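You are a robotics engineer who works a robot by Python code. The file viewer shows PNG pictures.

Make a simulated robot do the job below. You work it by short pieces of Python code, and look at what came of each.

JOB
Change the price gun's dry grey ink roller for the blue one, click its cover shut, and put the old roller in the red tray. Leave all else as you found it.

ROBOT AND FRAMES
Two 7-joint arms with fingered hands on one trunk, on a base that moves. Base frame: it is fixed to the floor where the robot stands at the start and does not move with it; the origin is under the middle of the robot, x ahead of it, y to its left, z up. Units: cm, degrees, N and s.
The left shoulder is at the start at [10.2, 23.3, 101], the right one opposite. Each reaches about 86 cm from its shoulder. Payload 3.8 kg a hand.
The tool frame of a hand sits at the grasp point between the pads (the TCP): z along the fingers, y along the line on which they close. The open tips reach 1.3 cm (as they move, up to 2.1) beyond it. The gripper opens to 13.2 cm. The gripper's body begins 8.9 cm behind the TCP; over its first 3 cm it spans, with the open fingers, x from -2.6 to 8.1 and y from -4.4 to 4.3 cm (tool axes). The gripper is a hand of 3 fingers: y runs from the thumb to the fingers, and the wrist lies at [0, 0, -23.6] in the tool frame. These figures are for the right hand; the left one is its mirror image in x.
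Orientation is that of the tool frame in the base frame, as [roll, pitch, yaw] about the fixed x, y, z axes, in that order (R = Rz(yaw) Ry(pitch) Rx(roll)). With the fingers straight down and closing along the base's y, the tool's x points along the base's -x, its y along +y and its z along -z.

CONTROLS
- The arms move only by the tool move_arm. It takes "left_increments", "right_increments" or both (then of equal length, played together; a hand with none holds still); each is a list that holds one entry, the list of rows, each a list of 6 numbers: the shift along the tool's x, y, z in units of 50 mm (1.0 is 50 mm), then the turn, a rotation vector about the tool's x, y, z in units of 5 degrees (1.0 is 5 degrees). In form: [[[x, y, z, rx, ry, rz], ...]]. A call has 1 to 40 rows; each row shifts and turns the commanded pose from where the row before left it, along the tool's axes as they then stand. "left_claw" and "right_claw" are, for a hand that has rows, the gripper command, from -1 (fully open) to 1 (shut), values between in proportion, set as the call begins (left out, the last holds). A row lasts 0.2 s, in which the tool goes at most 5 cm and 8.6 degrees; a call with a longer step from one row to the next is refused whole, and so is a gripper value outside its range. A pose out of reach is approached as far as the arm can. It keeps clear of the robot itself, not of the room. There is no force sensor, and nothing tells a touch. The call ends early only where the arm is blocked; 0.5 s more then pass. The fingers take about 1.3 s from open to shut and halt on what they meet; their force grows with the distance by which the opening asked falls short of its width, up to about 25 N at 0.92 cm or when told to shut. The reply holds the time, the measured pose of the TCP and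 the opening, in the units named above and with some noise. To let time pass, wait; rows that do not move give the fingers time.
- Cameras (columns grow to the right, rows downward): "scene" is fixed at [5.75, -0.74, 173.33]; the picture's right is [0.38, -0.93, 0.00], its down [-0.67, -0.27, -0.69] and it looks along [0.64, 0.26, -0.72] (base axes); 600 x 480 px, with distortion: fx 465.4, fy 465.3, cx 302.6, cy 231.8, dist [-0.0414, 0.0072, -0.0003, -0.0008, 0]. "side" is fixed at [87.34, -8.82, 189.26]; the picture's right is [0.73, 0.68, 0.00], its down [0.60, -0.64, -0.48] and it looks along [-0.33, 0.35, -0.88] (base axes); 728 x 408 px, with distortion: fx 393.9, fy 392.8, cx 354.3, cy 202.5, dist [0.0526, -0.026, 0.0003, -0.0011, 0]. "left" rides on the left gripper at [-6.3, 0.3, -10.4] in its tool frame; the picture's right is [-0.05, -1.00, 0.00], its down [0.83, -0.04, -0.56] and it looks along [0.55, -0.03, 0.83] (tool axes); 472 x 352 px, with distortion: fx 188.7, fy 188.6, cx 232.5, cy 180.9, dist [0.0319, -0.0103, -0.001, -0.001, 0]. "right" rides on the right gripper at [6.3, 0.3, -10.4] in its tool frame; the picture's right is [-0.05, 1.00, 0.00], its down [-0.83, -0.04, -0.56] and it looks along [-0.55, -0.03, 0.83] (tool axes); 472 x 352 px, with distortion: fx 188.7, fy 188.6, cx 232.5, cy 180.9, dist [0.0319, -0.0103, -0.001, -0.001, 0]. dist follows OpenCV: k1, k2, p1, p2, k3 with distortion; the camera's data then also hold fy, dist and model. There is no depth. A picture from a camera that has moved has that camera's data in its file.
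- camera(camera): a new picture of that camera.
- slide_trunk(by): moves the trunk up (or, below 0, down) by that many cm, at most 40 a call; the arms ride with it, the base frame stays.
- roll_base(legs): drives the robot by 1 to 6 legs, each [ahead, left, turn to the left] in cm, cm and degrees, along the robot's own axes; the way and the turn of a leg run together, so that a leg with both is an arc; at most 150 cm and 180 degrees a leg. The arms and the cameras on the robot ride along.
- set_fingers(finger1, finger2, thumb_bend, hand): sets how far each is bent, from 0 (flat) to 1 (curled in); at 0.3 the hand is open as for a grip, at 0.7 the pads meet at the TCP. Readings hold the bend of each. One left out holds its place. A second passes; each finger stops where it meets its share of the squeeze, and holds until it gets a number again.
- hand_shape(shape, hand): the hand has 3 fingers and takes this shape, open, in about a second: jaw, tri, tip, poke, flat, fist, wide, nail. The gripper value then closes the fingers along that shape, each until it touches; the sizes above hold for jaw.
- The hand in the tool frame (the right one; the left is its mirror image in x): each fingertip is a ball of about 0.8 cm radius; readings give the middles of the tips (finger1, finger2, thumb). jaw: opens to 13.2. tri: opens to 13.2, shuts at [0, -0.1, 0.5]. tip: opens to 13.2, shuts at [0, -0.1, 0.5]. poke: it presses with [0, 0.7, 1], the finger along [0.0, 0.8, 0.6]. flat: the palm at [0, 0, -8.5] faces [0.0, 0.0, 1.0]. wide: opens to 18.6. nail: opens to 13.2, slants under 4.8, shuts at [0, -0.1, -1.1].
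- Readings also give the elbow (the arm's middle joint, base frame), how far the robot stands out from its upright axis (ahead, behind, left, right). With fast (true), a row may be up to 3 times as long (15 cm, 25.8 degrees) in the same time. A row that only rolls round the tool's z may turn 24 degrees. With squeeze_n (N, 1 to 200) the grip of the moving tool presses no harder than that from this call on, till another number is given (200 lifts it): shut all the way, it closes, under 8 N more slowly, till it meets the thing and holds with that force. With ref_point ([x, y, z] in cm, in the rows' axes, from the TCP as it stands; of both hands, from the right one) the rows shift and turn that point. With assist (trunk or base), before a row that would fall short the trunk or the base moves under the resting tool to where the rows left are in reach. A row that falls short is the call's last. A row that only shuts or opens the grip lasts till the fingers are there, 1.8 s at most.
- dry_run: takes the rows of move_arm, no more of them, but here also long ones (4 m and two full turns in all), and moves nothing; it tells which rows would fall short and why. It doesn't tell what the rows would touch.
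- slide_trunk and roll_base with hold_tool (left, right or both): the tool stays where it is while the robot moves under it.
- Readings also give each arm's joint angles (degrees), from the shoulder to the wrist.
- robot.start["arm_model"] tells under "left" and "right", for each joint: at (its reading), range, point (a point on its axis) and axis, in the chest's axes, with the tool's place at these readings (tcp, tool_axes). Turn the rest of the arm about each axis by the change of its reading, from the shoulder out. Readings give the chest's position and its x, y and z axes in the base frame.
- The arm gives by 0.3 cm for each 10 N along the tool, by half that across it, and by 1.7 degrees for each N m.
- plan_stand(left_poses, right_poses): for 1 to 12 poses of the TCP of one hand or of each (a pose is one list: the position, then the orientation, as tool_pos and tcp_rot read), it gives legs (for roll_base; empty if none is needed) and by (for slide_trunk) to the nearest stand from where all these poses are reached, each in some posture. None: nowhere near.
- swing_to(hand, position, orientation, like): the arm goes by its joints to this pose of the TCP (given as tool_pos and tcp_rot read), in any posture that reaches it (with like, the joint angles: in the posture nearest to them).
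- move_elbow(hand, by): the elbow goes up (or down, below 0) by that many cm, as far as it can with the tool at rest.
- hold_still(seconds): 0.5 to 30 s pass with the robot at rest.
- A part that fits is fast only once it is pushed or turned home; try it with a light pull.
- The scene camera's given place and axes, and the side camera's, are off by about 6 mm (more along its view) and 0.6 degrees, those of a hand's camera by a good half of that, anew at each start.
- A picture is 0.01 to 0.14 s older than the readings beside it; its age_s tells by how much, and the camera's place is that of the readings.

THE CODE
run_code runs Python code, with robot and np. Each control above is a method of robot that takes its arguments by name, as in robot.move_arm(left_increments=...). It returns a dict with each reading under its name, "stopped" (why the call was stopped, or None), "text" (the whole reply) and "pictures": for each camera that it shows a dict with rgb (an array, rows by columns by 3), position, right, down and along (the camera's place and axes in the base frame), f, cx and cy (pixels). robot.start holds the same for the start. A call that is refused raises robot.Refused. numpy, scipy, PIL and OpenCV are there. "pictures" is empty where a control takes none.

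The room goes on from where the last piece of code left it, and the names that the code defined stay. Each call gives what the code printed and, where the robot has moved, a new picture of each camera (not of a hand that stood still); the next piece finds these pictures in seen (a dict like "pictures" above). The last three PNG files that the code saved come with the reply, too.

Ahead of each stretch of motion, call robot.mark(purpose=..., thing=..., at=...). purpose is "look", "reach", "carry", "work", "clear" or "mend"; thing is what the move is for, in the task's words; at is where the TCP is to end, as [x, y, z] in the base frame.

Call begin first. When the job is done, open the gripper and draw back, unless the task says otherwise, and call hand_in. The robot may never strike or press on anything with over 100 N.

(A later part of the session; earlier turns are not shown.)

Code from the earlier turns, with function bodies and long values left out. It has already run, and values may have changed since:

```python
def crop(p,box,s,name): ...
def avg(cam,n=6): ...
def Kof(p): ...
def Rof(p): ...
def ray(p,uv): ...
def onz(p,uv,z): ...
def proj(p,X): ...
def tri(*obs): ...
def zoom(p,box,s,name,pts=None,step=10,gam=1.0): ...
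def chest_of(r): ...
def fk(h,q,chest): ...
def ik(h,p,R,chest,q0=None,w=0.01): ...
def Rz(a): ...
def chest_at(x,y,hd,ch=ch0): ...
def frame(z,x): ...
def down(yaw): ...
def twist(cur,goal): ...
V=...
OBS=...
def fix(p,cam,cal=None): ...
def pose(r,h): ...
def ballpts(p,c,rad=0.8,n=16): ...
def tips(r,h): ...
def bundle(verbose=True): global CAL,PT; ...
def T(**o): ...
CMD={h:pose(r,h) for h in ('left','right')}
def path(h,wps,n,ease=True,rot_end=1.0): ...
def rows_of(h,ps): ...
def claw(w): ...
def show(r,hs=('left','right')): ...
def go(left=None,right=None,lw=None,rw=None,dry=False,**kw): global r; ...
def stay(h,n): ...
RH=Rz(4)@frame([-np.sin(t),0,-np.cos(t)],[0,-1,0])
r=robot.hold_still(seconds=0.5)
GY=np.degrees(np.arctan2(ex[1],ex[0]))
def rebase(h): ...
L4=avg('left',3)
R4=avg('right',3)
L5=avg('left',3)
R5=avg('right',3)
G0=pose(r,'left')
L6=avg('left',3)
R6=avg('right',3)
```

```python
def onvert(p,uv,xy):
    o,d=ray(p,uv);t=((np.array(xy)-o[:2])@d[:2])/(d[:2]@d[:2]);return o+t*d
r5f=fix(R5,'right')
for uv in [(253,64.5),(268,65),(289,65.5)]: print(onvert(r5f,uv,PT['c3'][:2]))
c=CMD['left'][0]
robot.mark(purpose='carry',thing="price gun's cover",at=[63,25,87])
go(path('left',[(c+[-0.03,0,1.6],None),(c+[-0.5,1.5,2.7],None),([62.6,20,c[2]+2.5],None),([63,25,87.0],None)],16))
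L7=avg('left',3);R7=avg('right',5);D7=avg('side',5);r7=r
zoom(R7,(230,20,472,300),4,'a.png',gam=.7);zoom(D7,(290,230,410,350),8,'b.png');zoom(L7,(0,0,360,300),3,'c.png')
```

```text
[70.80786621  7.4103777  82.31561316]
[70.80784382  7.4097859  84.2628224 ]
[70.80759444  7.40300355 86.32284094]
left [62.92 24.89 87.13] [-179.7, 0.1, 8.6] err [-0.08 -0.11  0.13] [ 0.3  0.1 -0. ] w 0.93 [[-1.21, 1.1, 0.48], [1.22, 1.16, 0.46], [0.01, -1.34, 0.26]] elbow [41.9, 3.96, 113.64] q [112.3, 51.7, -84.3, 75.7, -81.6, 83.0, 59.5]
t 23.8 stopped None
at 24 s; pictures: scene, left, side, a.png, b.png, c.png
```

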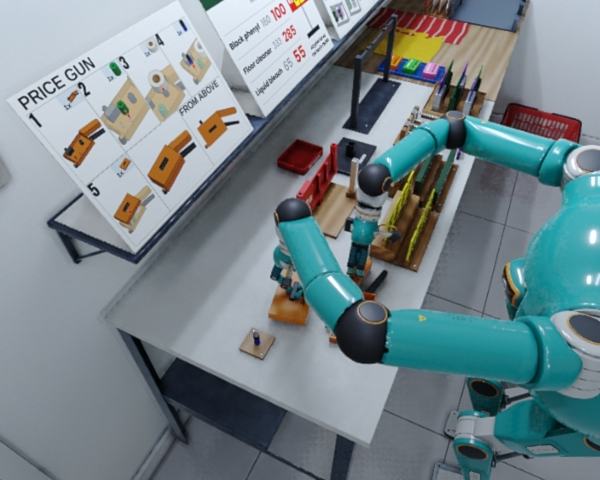

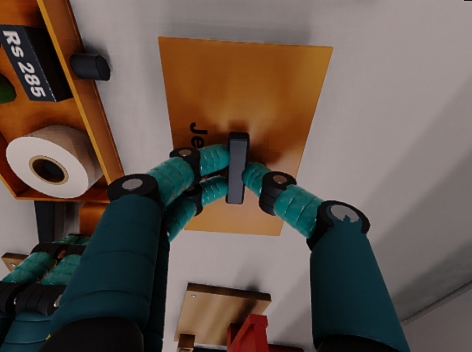

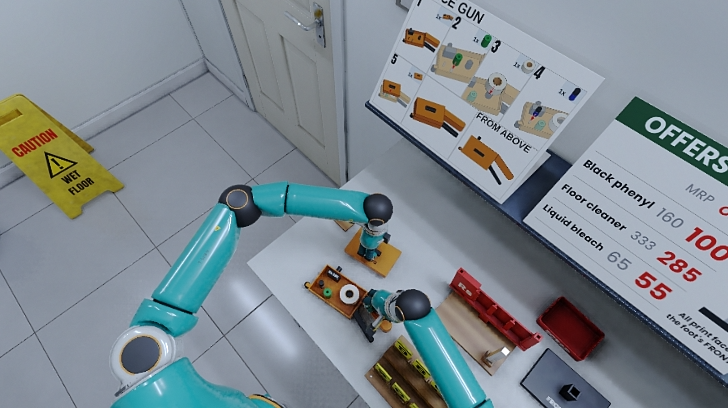

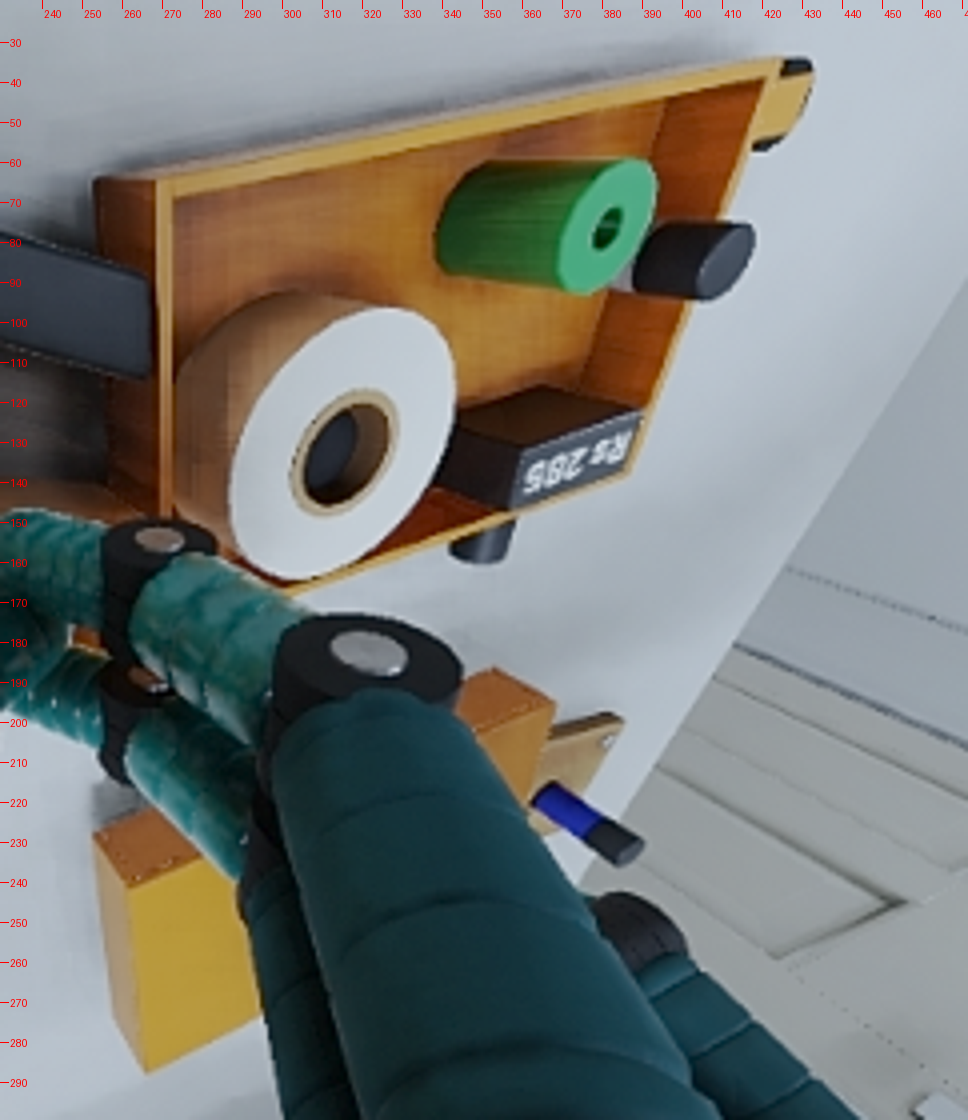

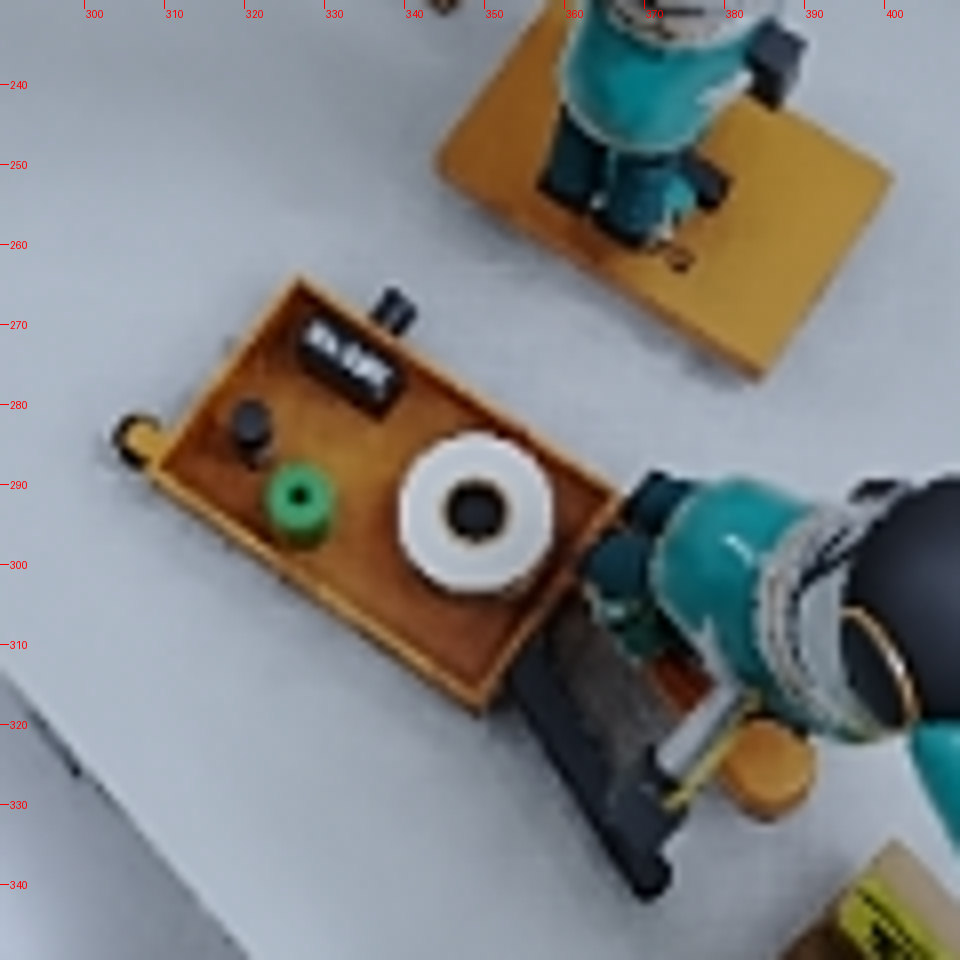

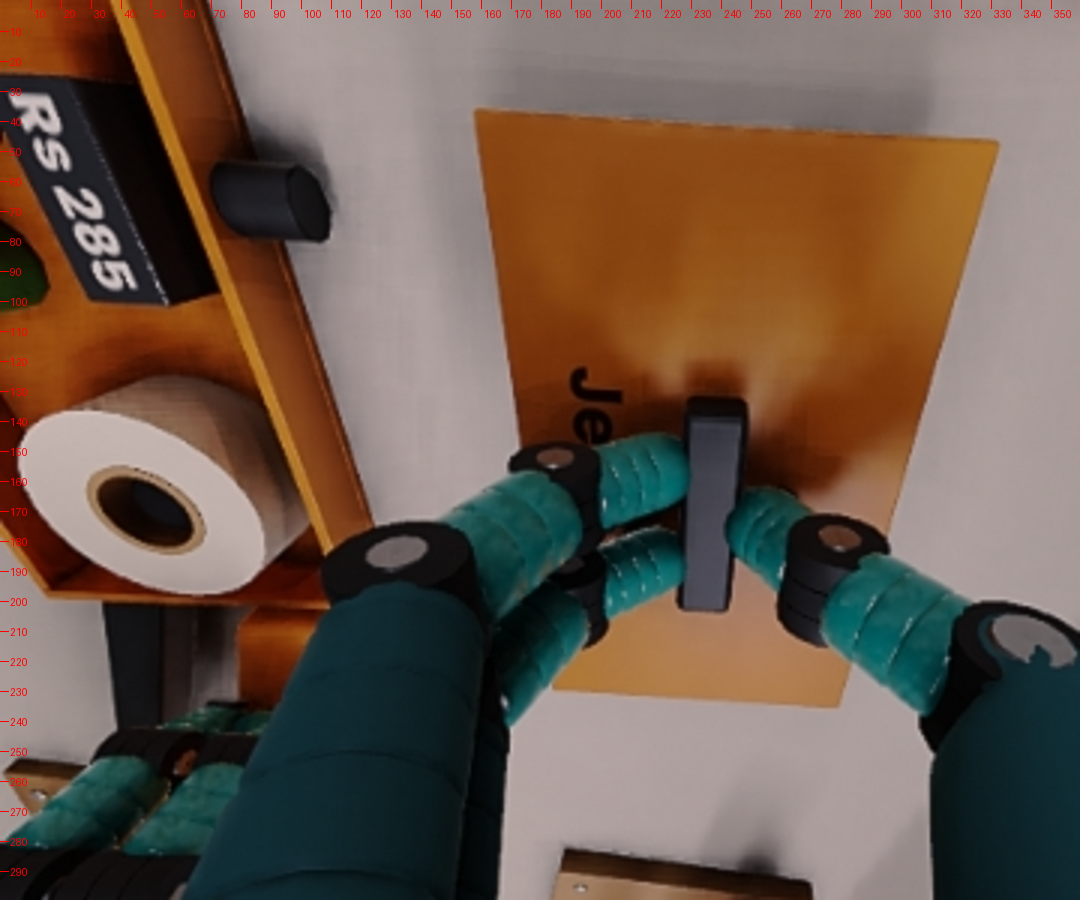

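```python
V['R7']=(R7,'right');V['D7']=(D7,'side');V['L7']=(L7,'left')
F={v:fix(*V[v]) for v in V}
zoom(R7,(330,25,440,150),9,'a.png',gam=.7,step=5);zoom(R7,(350,190,400,245),16,'b.png',gam=.7,step=5)
print('old top',T(R7=(411,84.6),D7=(320.7,281.8)))
print('green top',T(R7=(381,76.3),D7=(326.8,291.3)))
print('roll top',T(R7=(315.5,132.3),D7=(349,293.3),L7=(48.5,169.3)))
print('head corner',T(R7=(356.6,146.6),D7=(340,277.5),L7=(55.5,101.3)))
print('head corner2',T(R7=(360,131),D7=(337.5,280.3),L7=(29.5,99.5)))
print('blue top',onvert(F['R7'],(386.5,231.5),PT['blue'][:2]))
```

```text
old top (array([58.71,  8.75, 85.69]), [0.01, 0.01])
green top (array([61.6 ,  8.16, 85.08]), [0.01, 0.01])
roll top (array([66.33, 11.83, 84.95]), [0.04, 0.04, 0.03])
head corner (array([61.3 , 13.55, 84.9 ]), [0.22, 0.27, 0.15])
head corner2 (array([61.44, 12.27, 84.94]), [0.03, 0.11, 0.08])
blue top [49.25199078 28.13312941 86.09678154]
at 24 s; pictures: a.png, b.png
```

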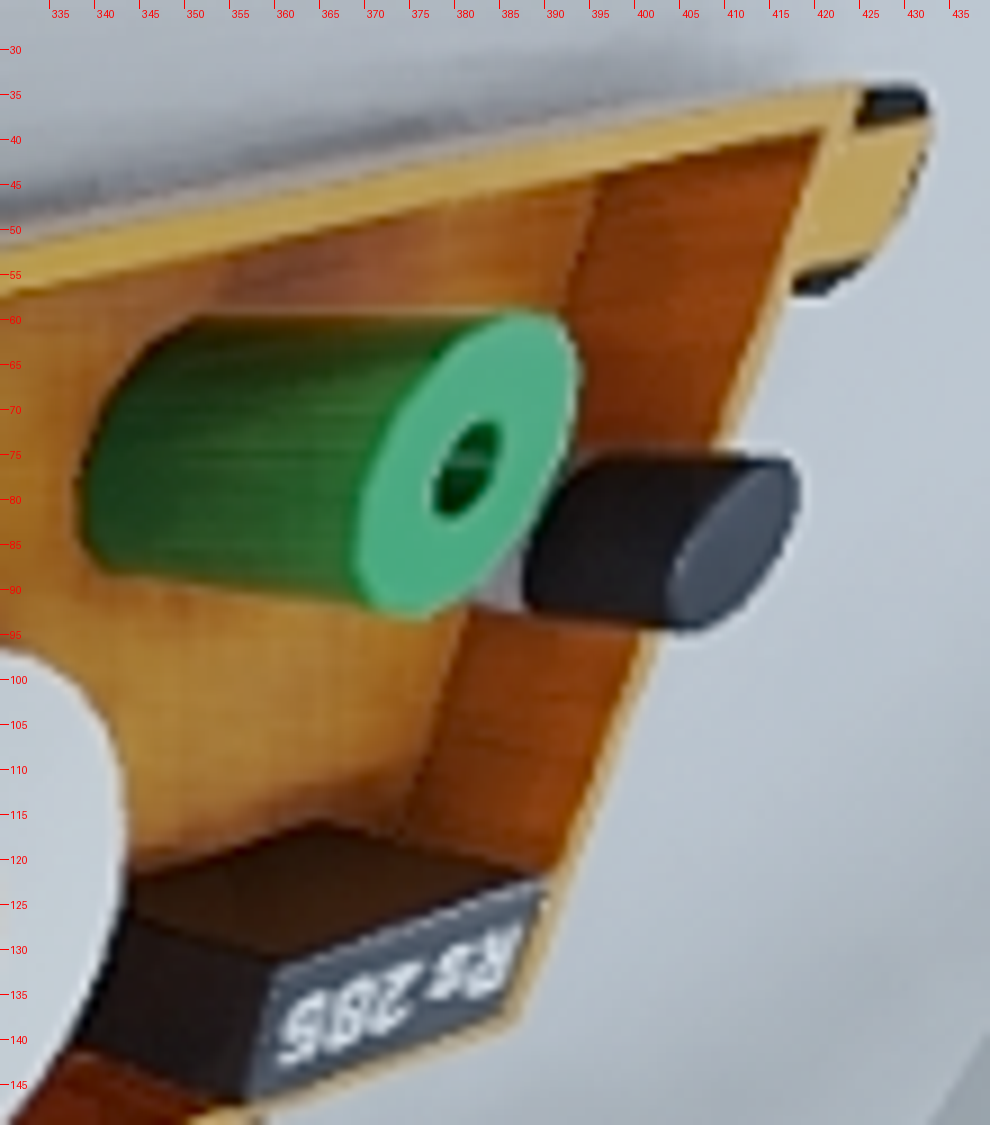

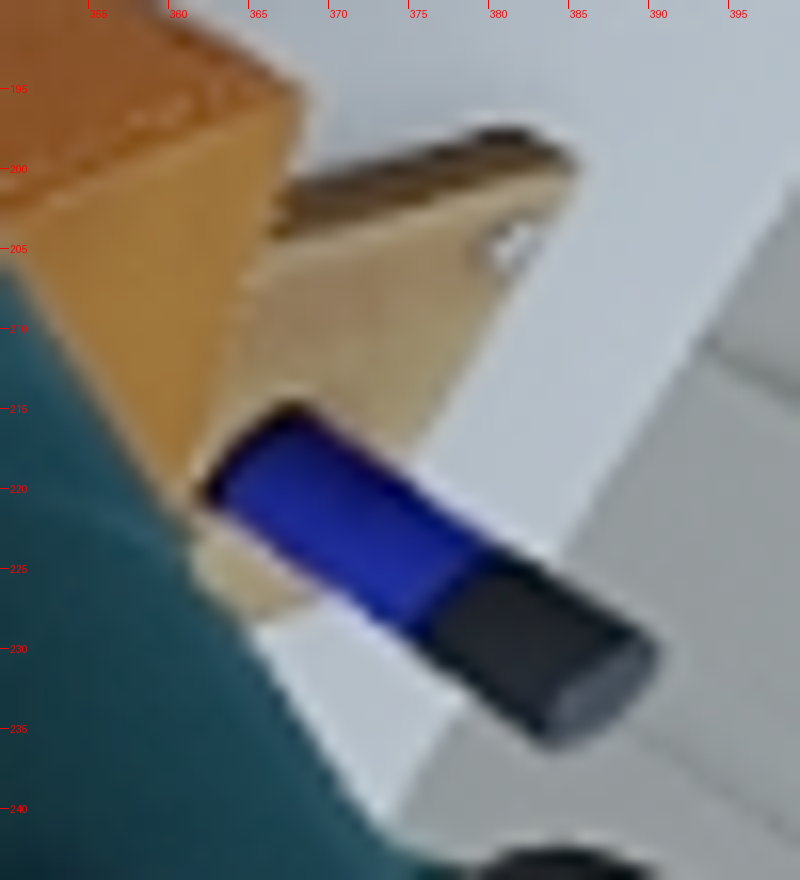

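```python
robot.mark(purpose='carry',thing="price gun's cover",at=[63,25,85.72])
go(path('left',[([63,25,85.66],None)],4))
CV=pose(r,'left');CVc=CMD['left'];L8=avg('left',2)
robot.mark(purpose='clear',thing="price gun's cover",at=[63,25,85.72])
go(stay('left',2),lw=2.8)
L9=avg('left',3);R9=avg('right',3);r9=r
zoom(L8,(120,20,360,280),4,'a.png');zoom(L9,(120,20,360,280),4,'b.png')
```

```text
left [63.   24.86 86.12] [-179.6, 0.0, 8.6] err [ 0.   -0.14  0.46] [ 0.4  0.1 -0. ] w 0.94 [[-1.21, 1.1, 0.48], [1.22, 1.16, 0.46], [0.01, -1.34, 0.26]] elbow [42.16, 4.3, 113.51] q [111.3, 51.4, -84.5, 75.7, -82.3, 82.1, 59.5]
t 24.8 stopped None
left [62.87 24.98 85.9 ] [-179.7, 0.1, 8.6] err [-0.13 -0.02  0.24] [ 0.3  0.1 -0. ] w 2.46 [[-1.09, 1.34, 0.23], [1.25, 1.31, 0.21], [0.01, -1.25, 0.04]] elbow [41.86, 4.12, 113.6] q [111.1, 51.3, -84.6, 75.6, -82.4, 81.9, 59.5]
t 26.5 stopped None
at 27 s; pictures: scene, left, side, a.png, b.png
```

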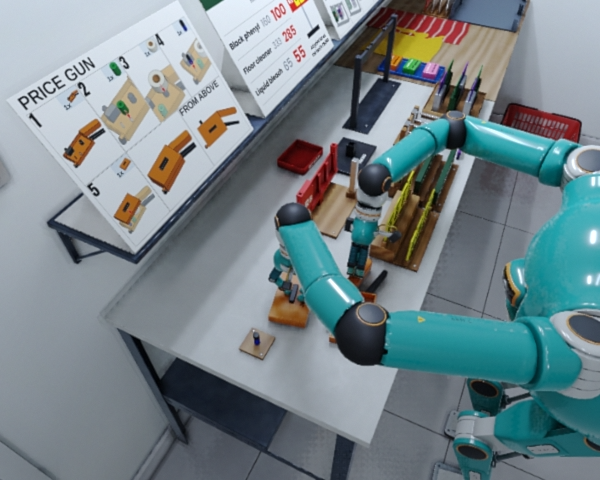

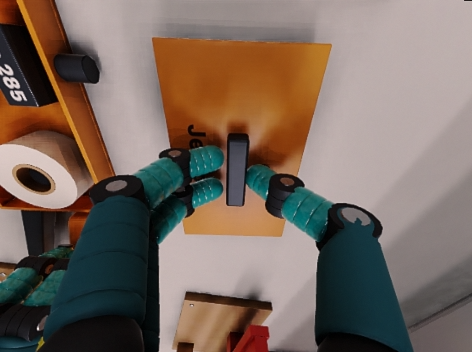

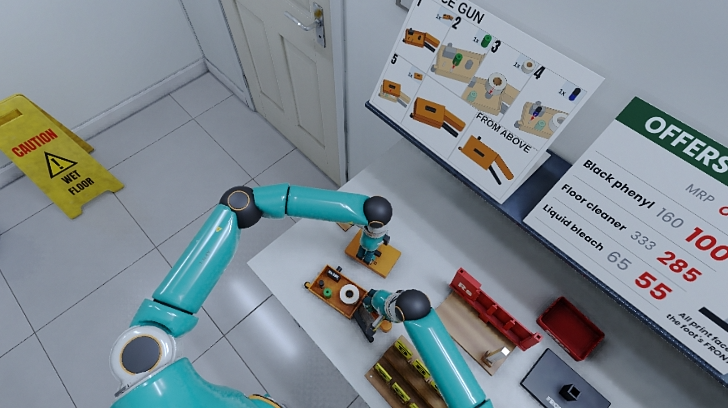

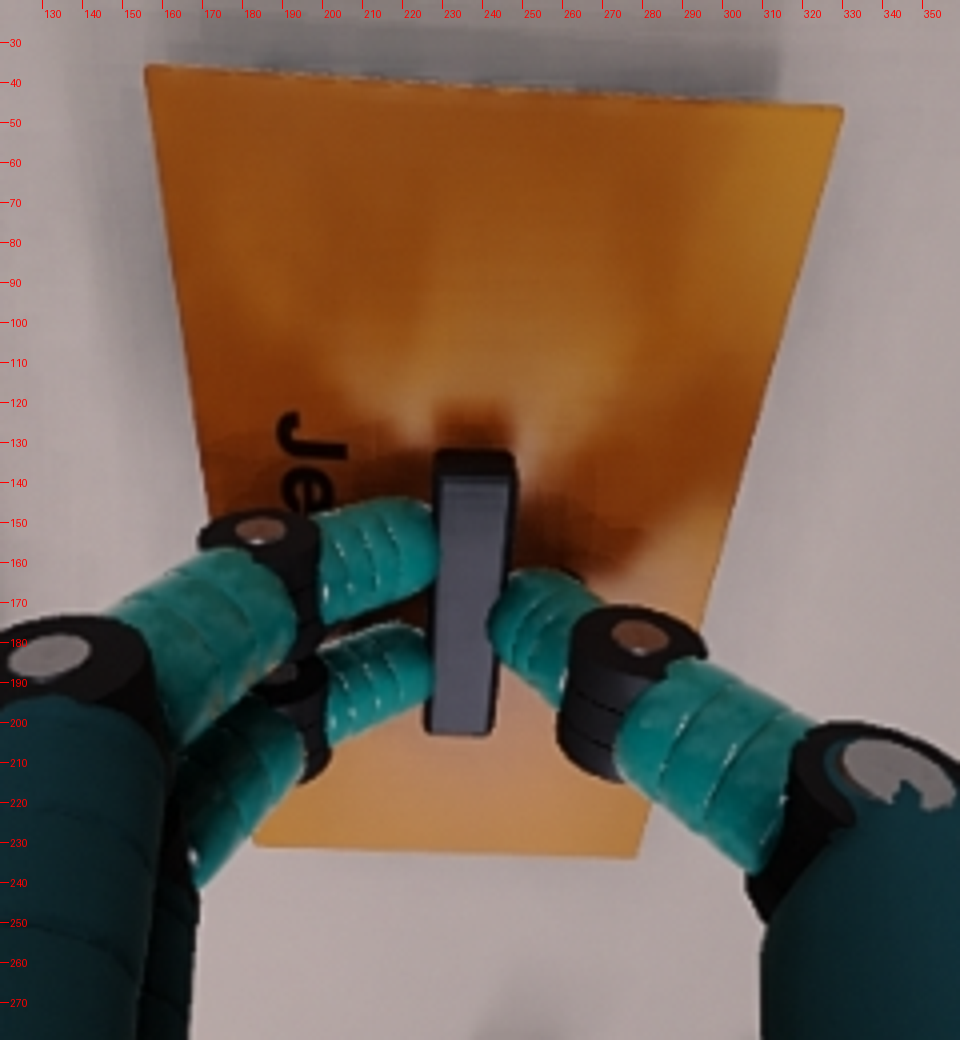

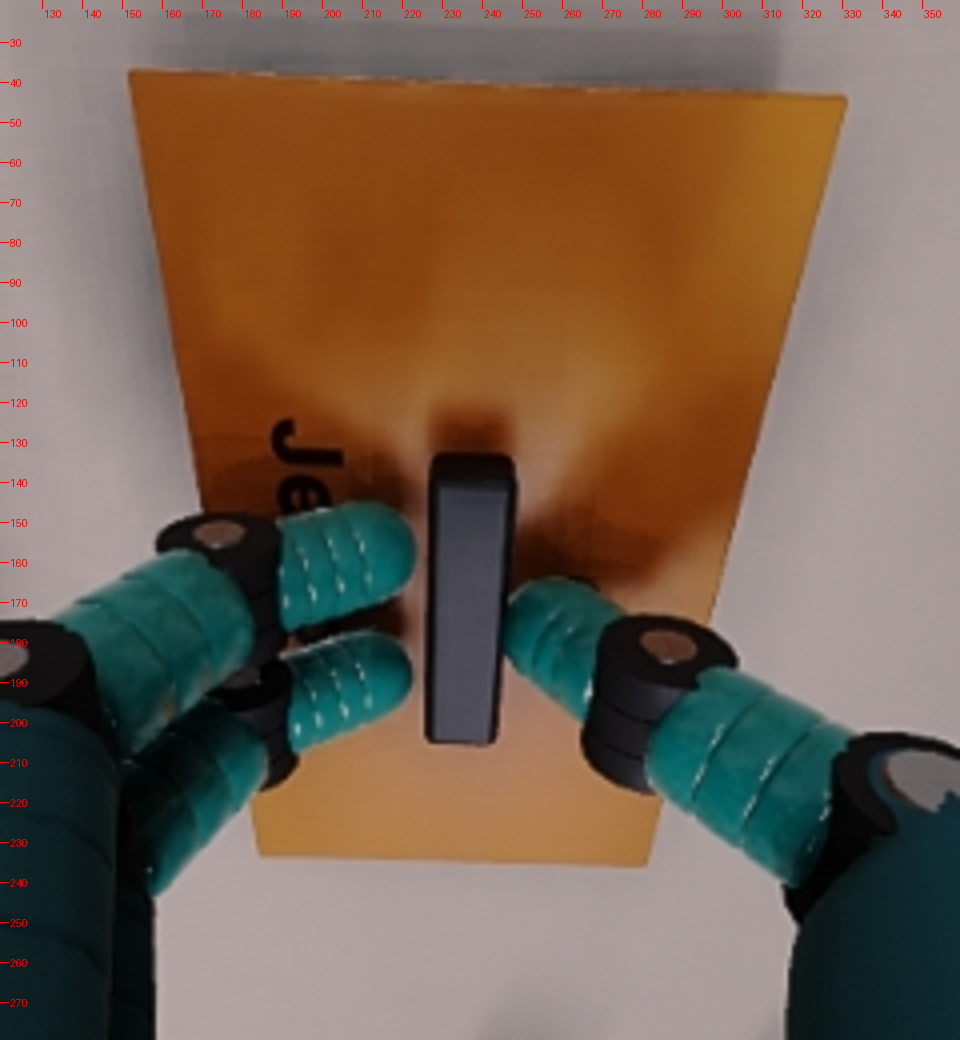

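```python
OLD=np.array([58.71,8.75,85.69]);RR_=down(GY-40)
tg=OLD-0.3*RR_[:,1]
robot.mark(purpose='reach',thing='dry grey ink roller',at=[tg[0],tg[1],88.6])
c=CMD['left'][0]
go(path('left',[(c+[0,0,2.2],None),([62.3,22,89.8],down(GY-8)),([tg[0]+.3,tg[1]+1.5,89.8],RR_),([tg[0],tg[1],88.6],RR_)],15))
L10=avg('left',4);R10=avg('right',4);r10=r
V['L10']=(L10,'left');V['R10']=(R10,'right');F={v:fix(*V[v]) for v in V}
zoom(L10,(120,20,360,280),4,'a.png',pts=proj(F['L10'],OLD));zoom(R10,(250,20,472,300),4,'b.png',gam=.7)
```

```text
left [58.84  9.05 88.6 ] [-179.8, 0.2, -31.2] err [-0.03  0.04  0.  ] [0.3 0.1 0.2] w 2.75 [[-1.24, 2.22, 0.44], [1.25, 2.28, 0.52], [0.08, -2.24, 0.41]] elbow [31.35, -1.99, 116.51] q [108.4, 72.9, -80.5, 119.6, -84.0, 81.5, 42.3]
t 30.0 stopped None
at 30 s; pictures: scene, left, side, a.png, b.png
```

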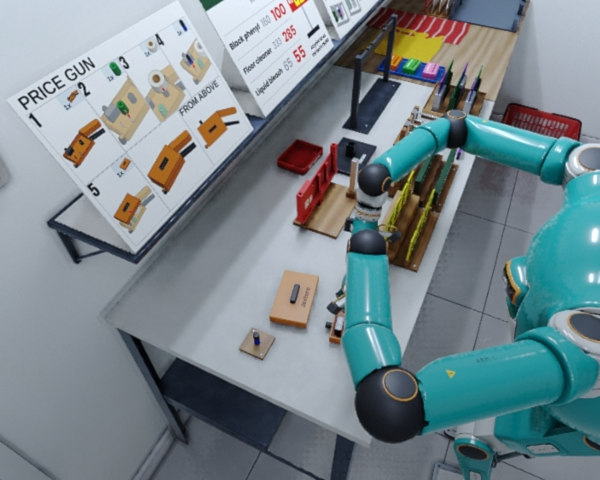

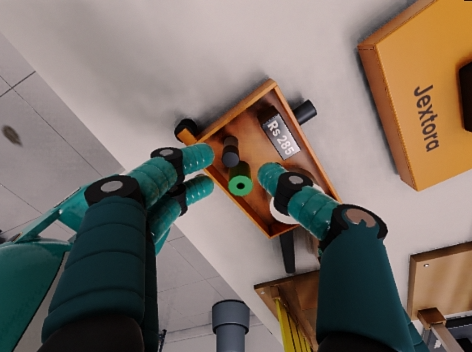

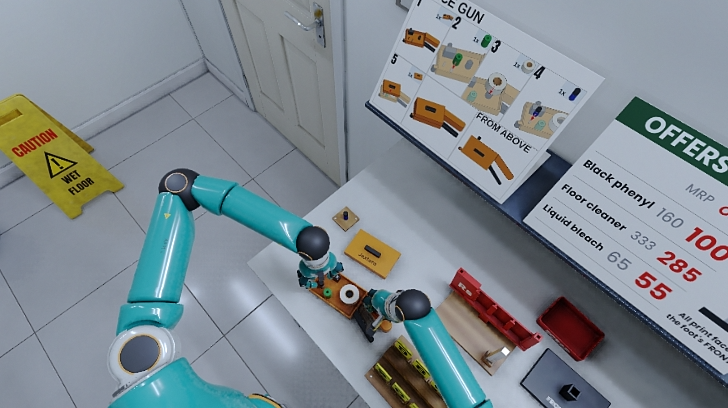

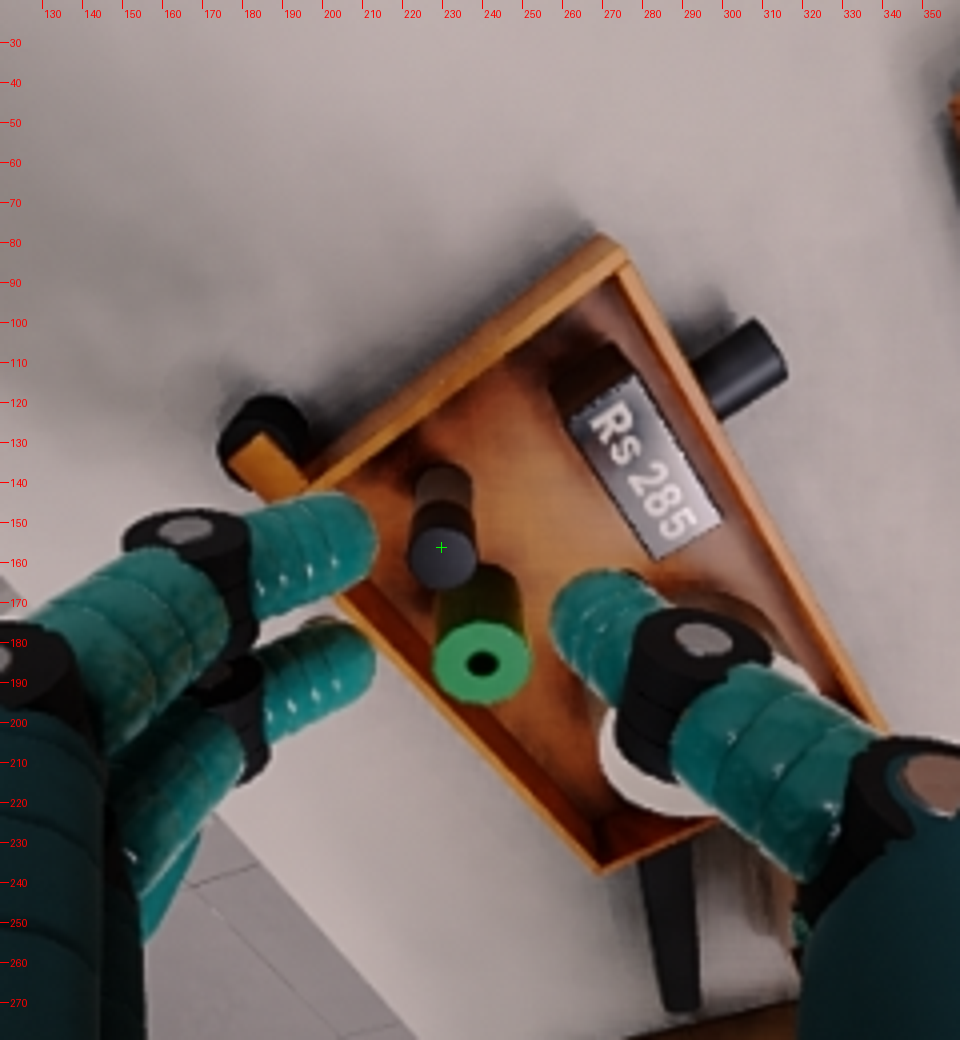

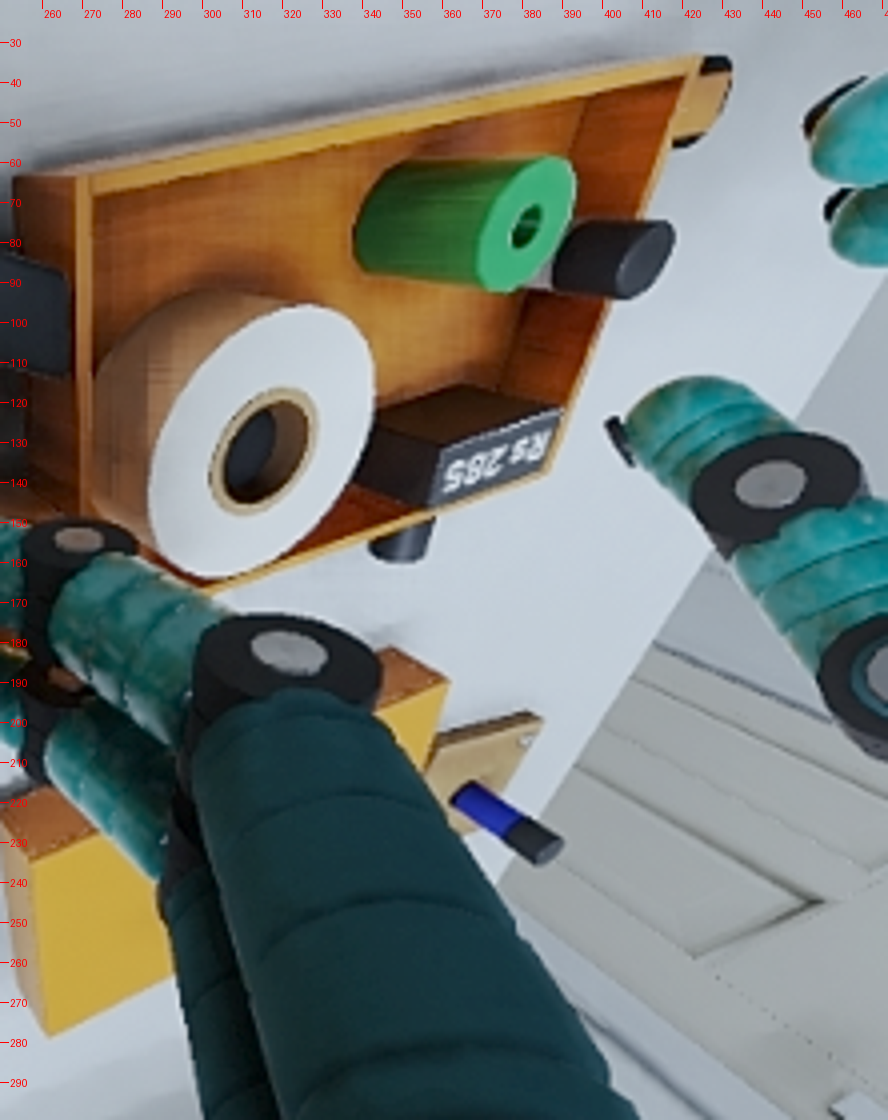

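```python
zoom(L10,(200,70,310,245),7,'a.png',step=5,gam=.7)
D10=avg('side',6);S10=avg('scene',6);V['D10']=(D10,'side');V['S10']=(S10,'scene')
zoom(D10,(325,195,410,285),11,'b.png',step=5);zoom(L10,(340,0,472,210),5,'c.png',gam=.8)
```

```text
at 30 s; pictures: a.png, b.png, c.png
```

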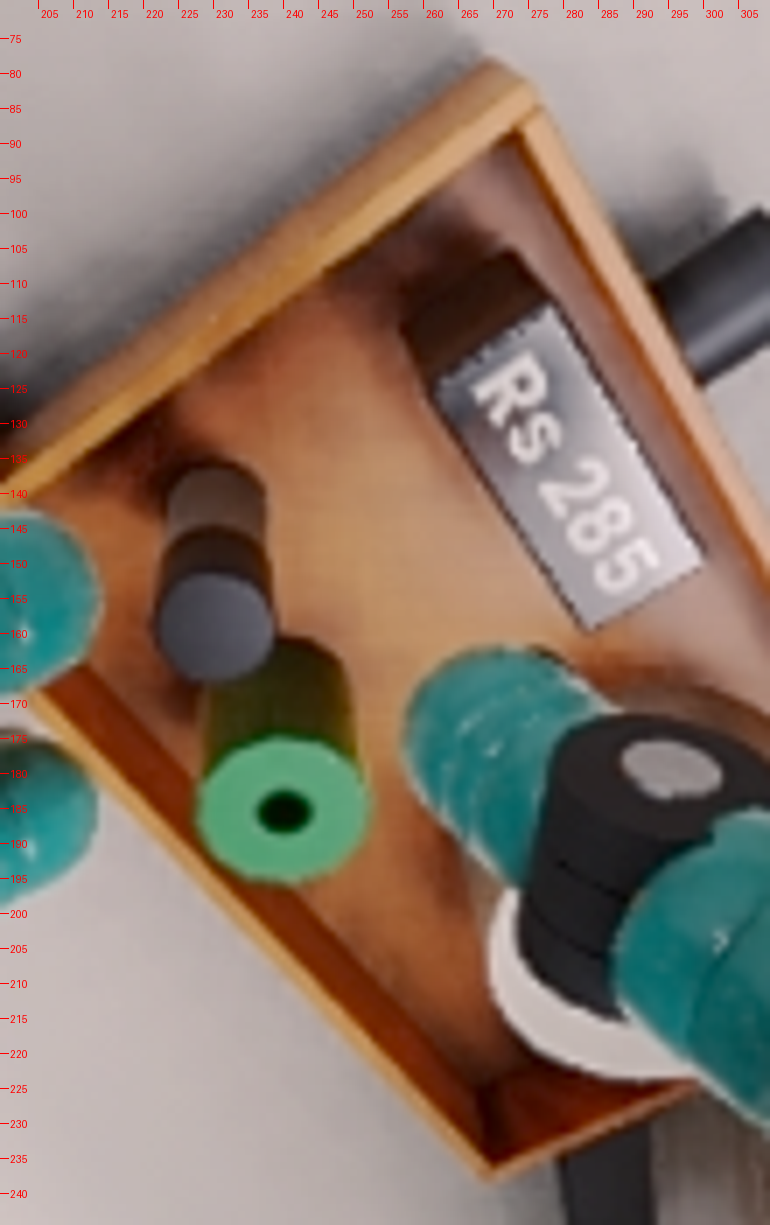

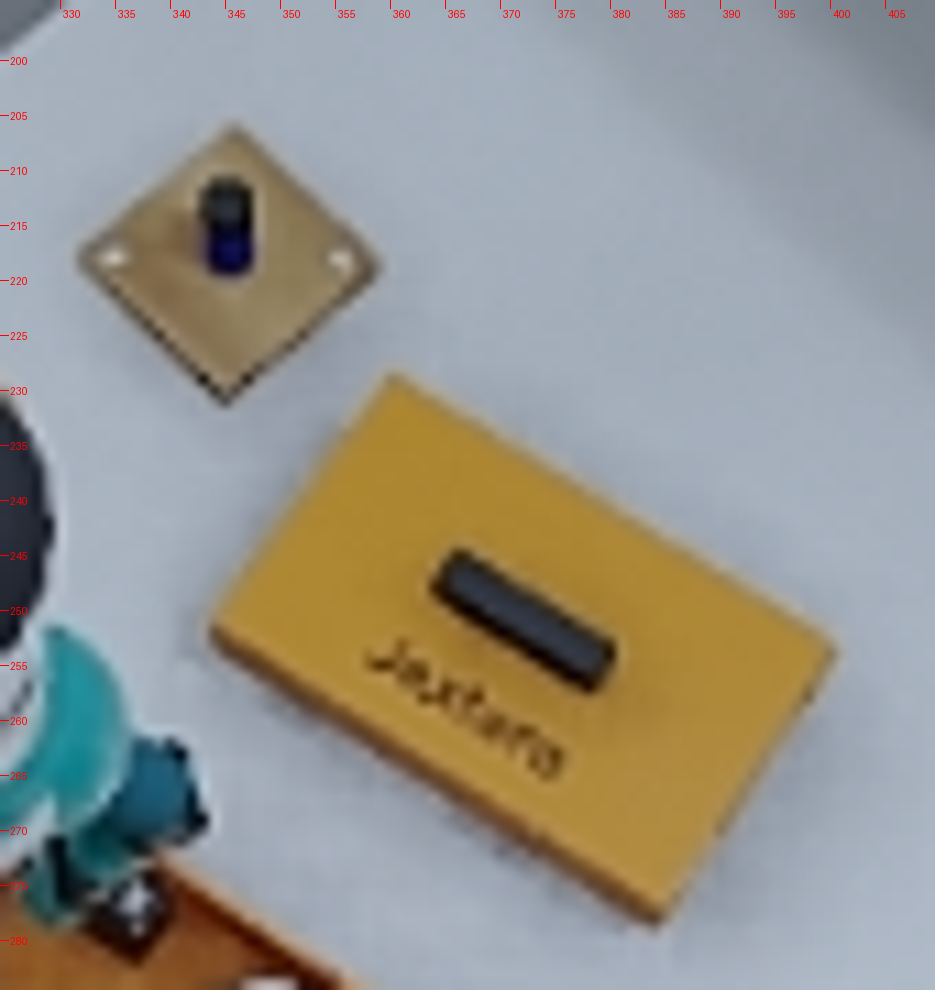

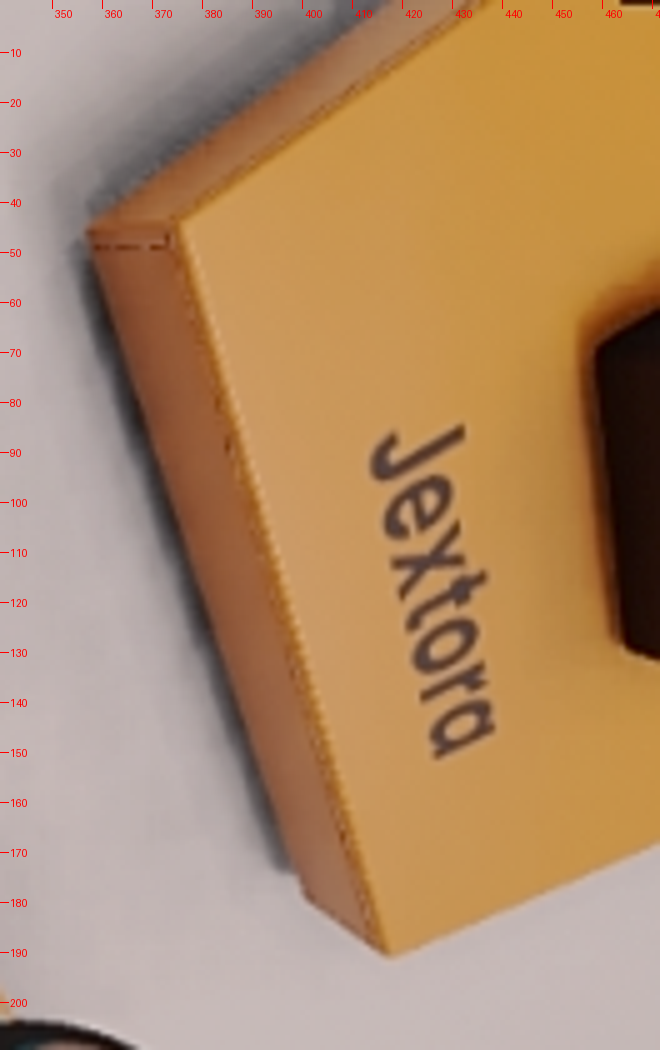

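```python
V['L4']=(L4,'left');V['L9']=(L9,'left')
OBS['c4']['L4']=(155.6,36.2);OBS['c1']['L4']=(328.7,46.6);OBS['c2']['L4']=(278.2,233.2);OBS['c3']['L4']=(182.2,230.1)
OBS['old']=dict(R7=(411,84.8),D7=(320.7,281.8),L10=(230.3,159.2))
OBS['green']=dict(R7=(381.3,76.6),D7=(326.8,291.3),L10=(240.1,185.4))
OBS['roll']=dict(R7=(315.5,132.3),D7=(349,293.3),L7=(48.5,169.3))
OBS['b1']=dict(R7=(387.2,137.7),L10=(275.7,82.3),D7=(326.8,264))
OBS['b3']=dict(R7=(268.4,64.2),L10=(269.3,238.5),D7=(349.7,319))
OBS['h1']=dict(R7=(360,131.3),L10=(283.8,159.5),L7=(29.5,99.8))
OBS['h2']=dict(R7=(356.6,146.6),L10=(300.3,150),L7=(55.5,101.3))
OBS['k4']=dict(L9=(151.6,37),L10=(375.4,43.5),D10=(343.7,250.7),R10=(361.6,190))
OBS['k3']=dict(L9=(184.5,233.3),L10=(417.5,191),D10=(385,277.3),R10=(257,234.7))
OBS['k2']=dict(L9=(281,236),D10=(401,253.7),R10=(261.8,278.7))
OBS['k1']=dict(L9=(331.5,43.5),D10=(360.2,228.2))
OBS['blue']['R7']=(387,232.5);OBS['s2']['R7']=(381.4,205);OBS['pNR']['R7']=(385.8,199.7)
bundle()
F={v:fix(*V[v]) for v in V}
```

```text
S0 0.4; D0 1.0; L0 0.3; L1 0.4; Lm 0.6; L2 0.7; R0 0.2; R1 0.9; Rm 0.6; R2 0.5; L3 0.5; R3 0.4; R7 0.6; D7 1.0; L7 0.3; L10 0.6; R10 1.1; D10 0.8; L4 0.7; L9 0.6; tip [ 0.6 -0.3]; tip [0.6 0.1]; tip [3.5 0.4]; tip [-0.9  1.1]; tip [-1.2  0.8]; tip [0.3 0.5]; 
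c1 [55.87 13.6  86.28] [0.03 0.03 0.08]
c2 [69.42 15.68 86.3 ] [0.08 0.06 0.12]
c3 [70.81  7.24 86.24] [0.04 0.04 0.08]
c4 [57.16  5.2  86.28] [0.03 0.04 0.08]
ribfar [65.72 10.8  87.43] [0.04 0.04 0.08]
ribnear [60.94 10.08 87.47] [0.04 0.04 0.08]
blue [49.24 28.19 86.21] [0.04 0.04 0.09]
s1 [51.6  30.28 82.93] [0.05 0.05 0.12]
s2 [46.95 26.14 82.92] [0.04 0.04 0.1 ]
pNR [46.13 25.42 82.73] [0.05 0.04 0.1 ]
pFR [52.06 25.09 82.73] [0.04 0.04 0.12]
tab [38.16 -1.2  82.05] [0.05 0.06 0.11]
old [58.88  8.7  85.79] [0.05 0.04 0.07]
green [61.77  8.11 85.23] [0.06 0.05 0.07]
roll [66.37 11.77 84.94] [0.06 0.05 0.07]
b1 [55.91 13.78 84.29] [0.05 0.04 0.08]
b3 [70.73  7.37 84.19] [0.06 0.05 0.08]
h1 [61.36 12.27 84.96] [0.05 0.04 0.07]
h2 [61.14 13.72 84.97] [0.05 0.04 0.07]
k4 [56.81 19.75 84.58] [0.04 0.04 0.07]
k3 [70.41 21.97 84.54] [0.06 0.05 0.07]
k2 [68.97 30.46 84.57] [0.07 0.07 0.08]
k1 [55.37 28.12 84.65] [0.1  0.33 0.81]
scene [-0.07  0.21 -1.41  0.49  0.19  0.03]
side [-0.01 -0.14 -0.07  0.2  -0.12  0.08]
left [-0.05 -0.21  0.24  0.12  0.23  0.22]
right [-0.22  0.04 -0.19 -0.27  0.16  0.  ]
at 30 s; pictures: none, as the robot has not moved
```

```python
OLD=PT['old'].copy();tg=OLD-0.3*RR_[:,1]
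robot.mark(purpose='reach',thing='dry grey ink roller',at=[tg[0],tg[1],85.75])
go(path('left',[([tg[0],tg[1],87.6],RR_),([tg[0],tg[1],85.75],RR_)],5))
L11=avg('left',3);r11=r;V['L11']=(L11,'left')
zoom(L11,(170,100,310,230),6,'a.png',step=5,gam=.7,pts=proj(fix(L11,'left'),OLD))
go(stay('left',1),lw=0,squeeze_n=12)
L12=avg('left',3);R12=avg('right',3);r12=r
zoom(L12,(170,100,310,230),6,'b.png',step=5,gam=.7);zoom(R12,(330,20,472,160),6,'c.png',gam=.7)
```

```text
left [59.07  8.9  85.88] [-179.8, 0.2, -31.2] err [ 0.03 -0.05  0.13] [0.3 0.1 0.2] w 2.75 [[-1.24, 2.22, 0.44], [1.25, 2.28, 0.52], [0.08, -2.24, 0.41]] elbow [31.63, -2.0, 115.25] q [107.6, 72.0, -83.5, 120.0, -86.8, 78.5, 43.4]
t 31.4 stopped None
left [59.07  8.9  85.9 ] [-179.8, 0.2, -31.2] err [ 0.03 -0.05  0.15] [0.3 0.1 0.2] w 0.35 [[-1.22, 0.58, 0.44], [1.24, 1.02, 0.49], [0.01, -0.97, 0.3]] elbow [31.53, -1.82, 115.37] q [107.7, 72.1, -83.5, 120.0, -86.8, 78.5, 43.4]
t 33.1 stopped None
at 33 s; pictures: scene, left, side, a.png, b.png, c.png
```

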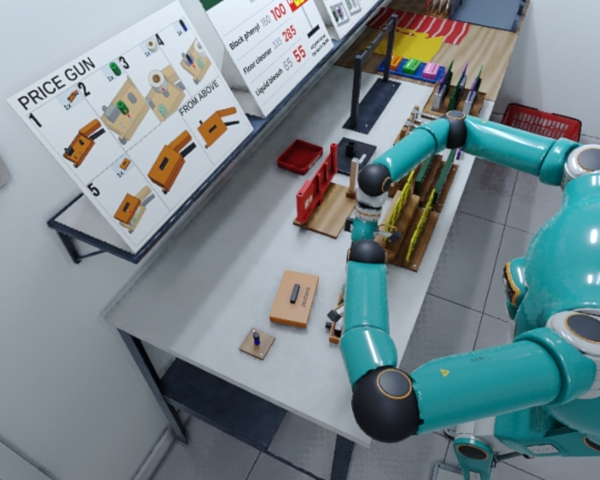

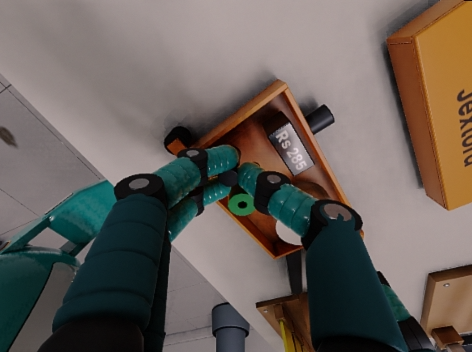

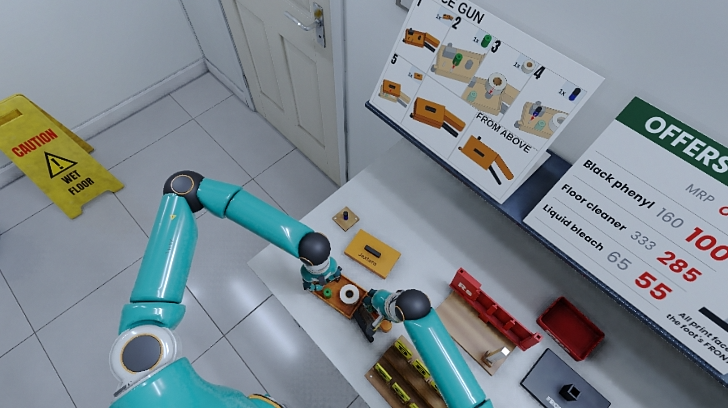

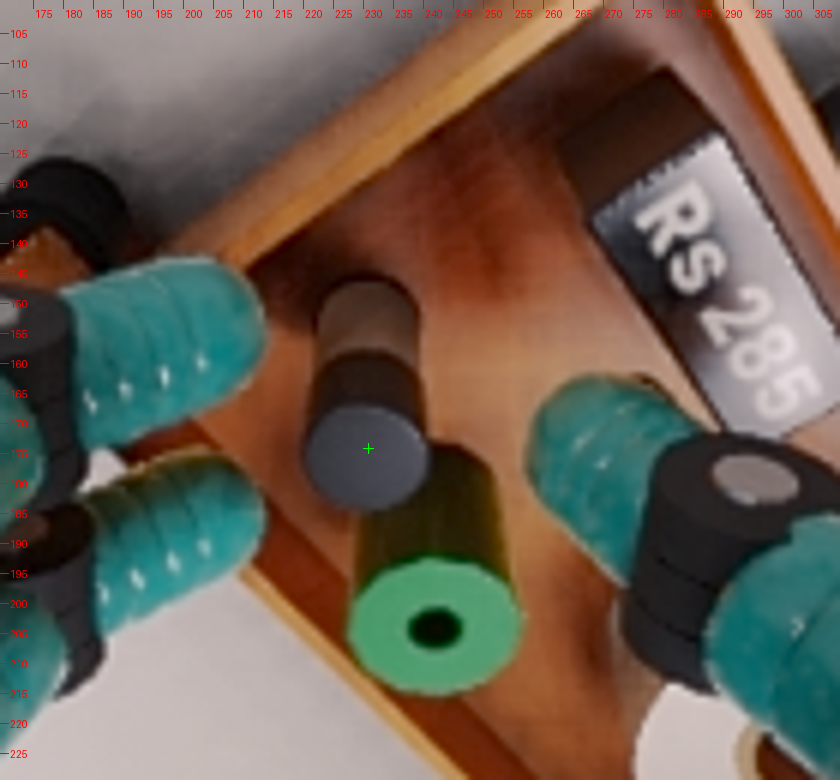

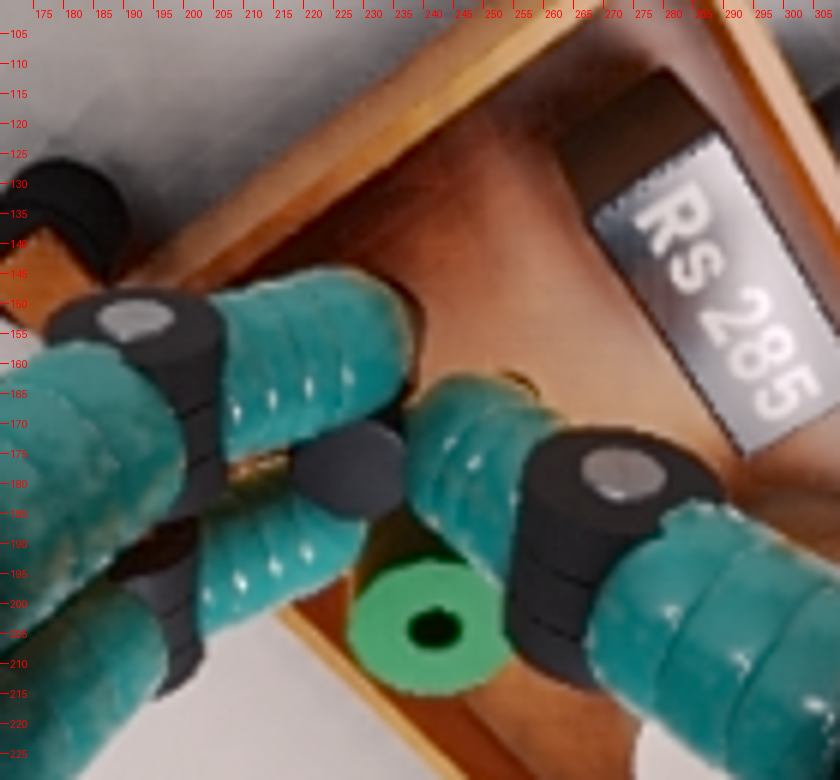

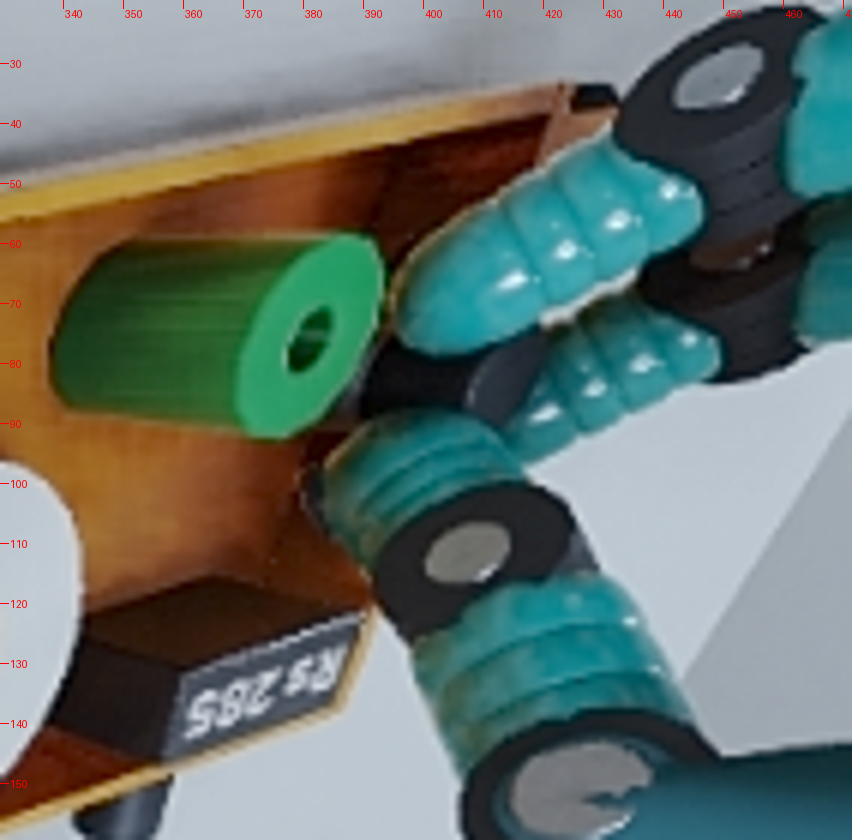

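```python
c=CMD['left'][0];GOLD=pose(r,'left');GOLDc=CMD['left']
robot.mark(purpose='work',thing='dry grey ink roller',at=(c+[0,0,3.2]).tolist())
go([(c+[0,0,z],RR_) for z in (.15,.3,.5,.75,1.05,1.45,1.9,2.4,2.85,3.2)]);show(r,['right'])
L13=avg('left',4);R13=avg('right',4);r13=r
zoom(L13,(170,100,310,230),6,'a.png',step=5,gam=.7);zoom(R13,(330,20,472,160),7,'b.png',gam=.7)
```

```text
left [58.97  9.02 89.13] [-179.8, 0.2, -31.2] err [-0.07  0.07  0.18] [0.3 0.1 0.2] w 0.31 [[-1.19, 0.51, 0.39], [1.24, 1.02, 0.49], [0.01, -0.97, 0.3]] elbow [31.59, -2.25, 116.35] q [110.4, 73.3, -81.1, 119.9, -82.9, 81.6, 42.5]
t 35.6 stopped None
right [73.54 13.46 86.17] [157.8, 0.1, -85.9] err [-0.16  0.06  0.42] [0.1 0.2 0.1] w 0.0 [[1.16, 0.0, 0.28], [-1.22, -0.03, 0.35], [0.01, -0.2, 0.14]] elbow [109.36, 1.47, 107.45] q [100.3, 42.3, -67.9, 94.6, 93.3, -71.7, -25.0]
t 35.6 stopped None
at 36 s; pictures: scene, left, side, a.png, b.png
```

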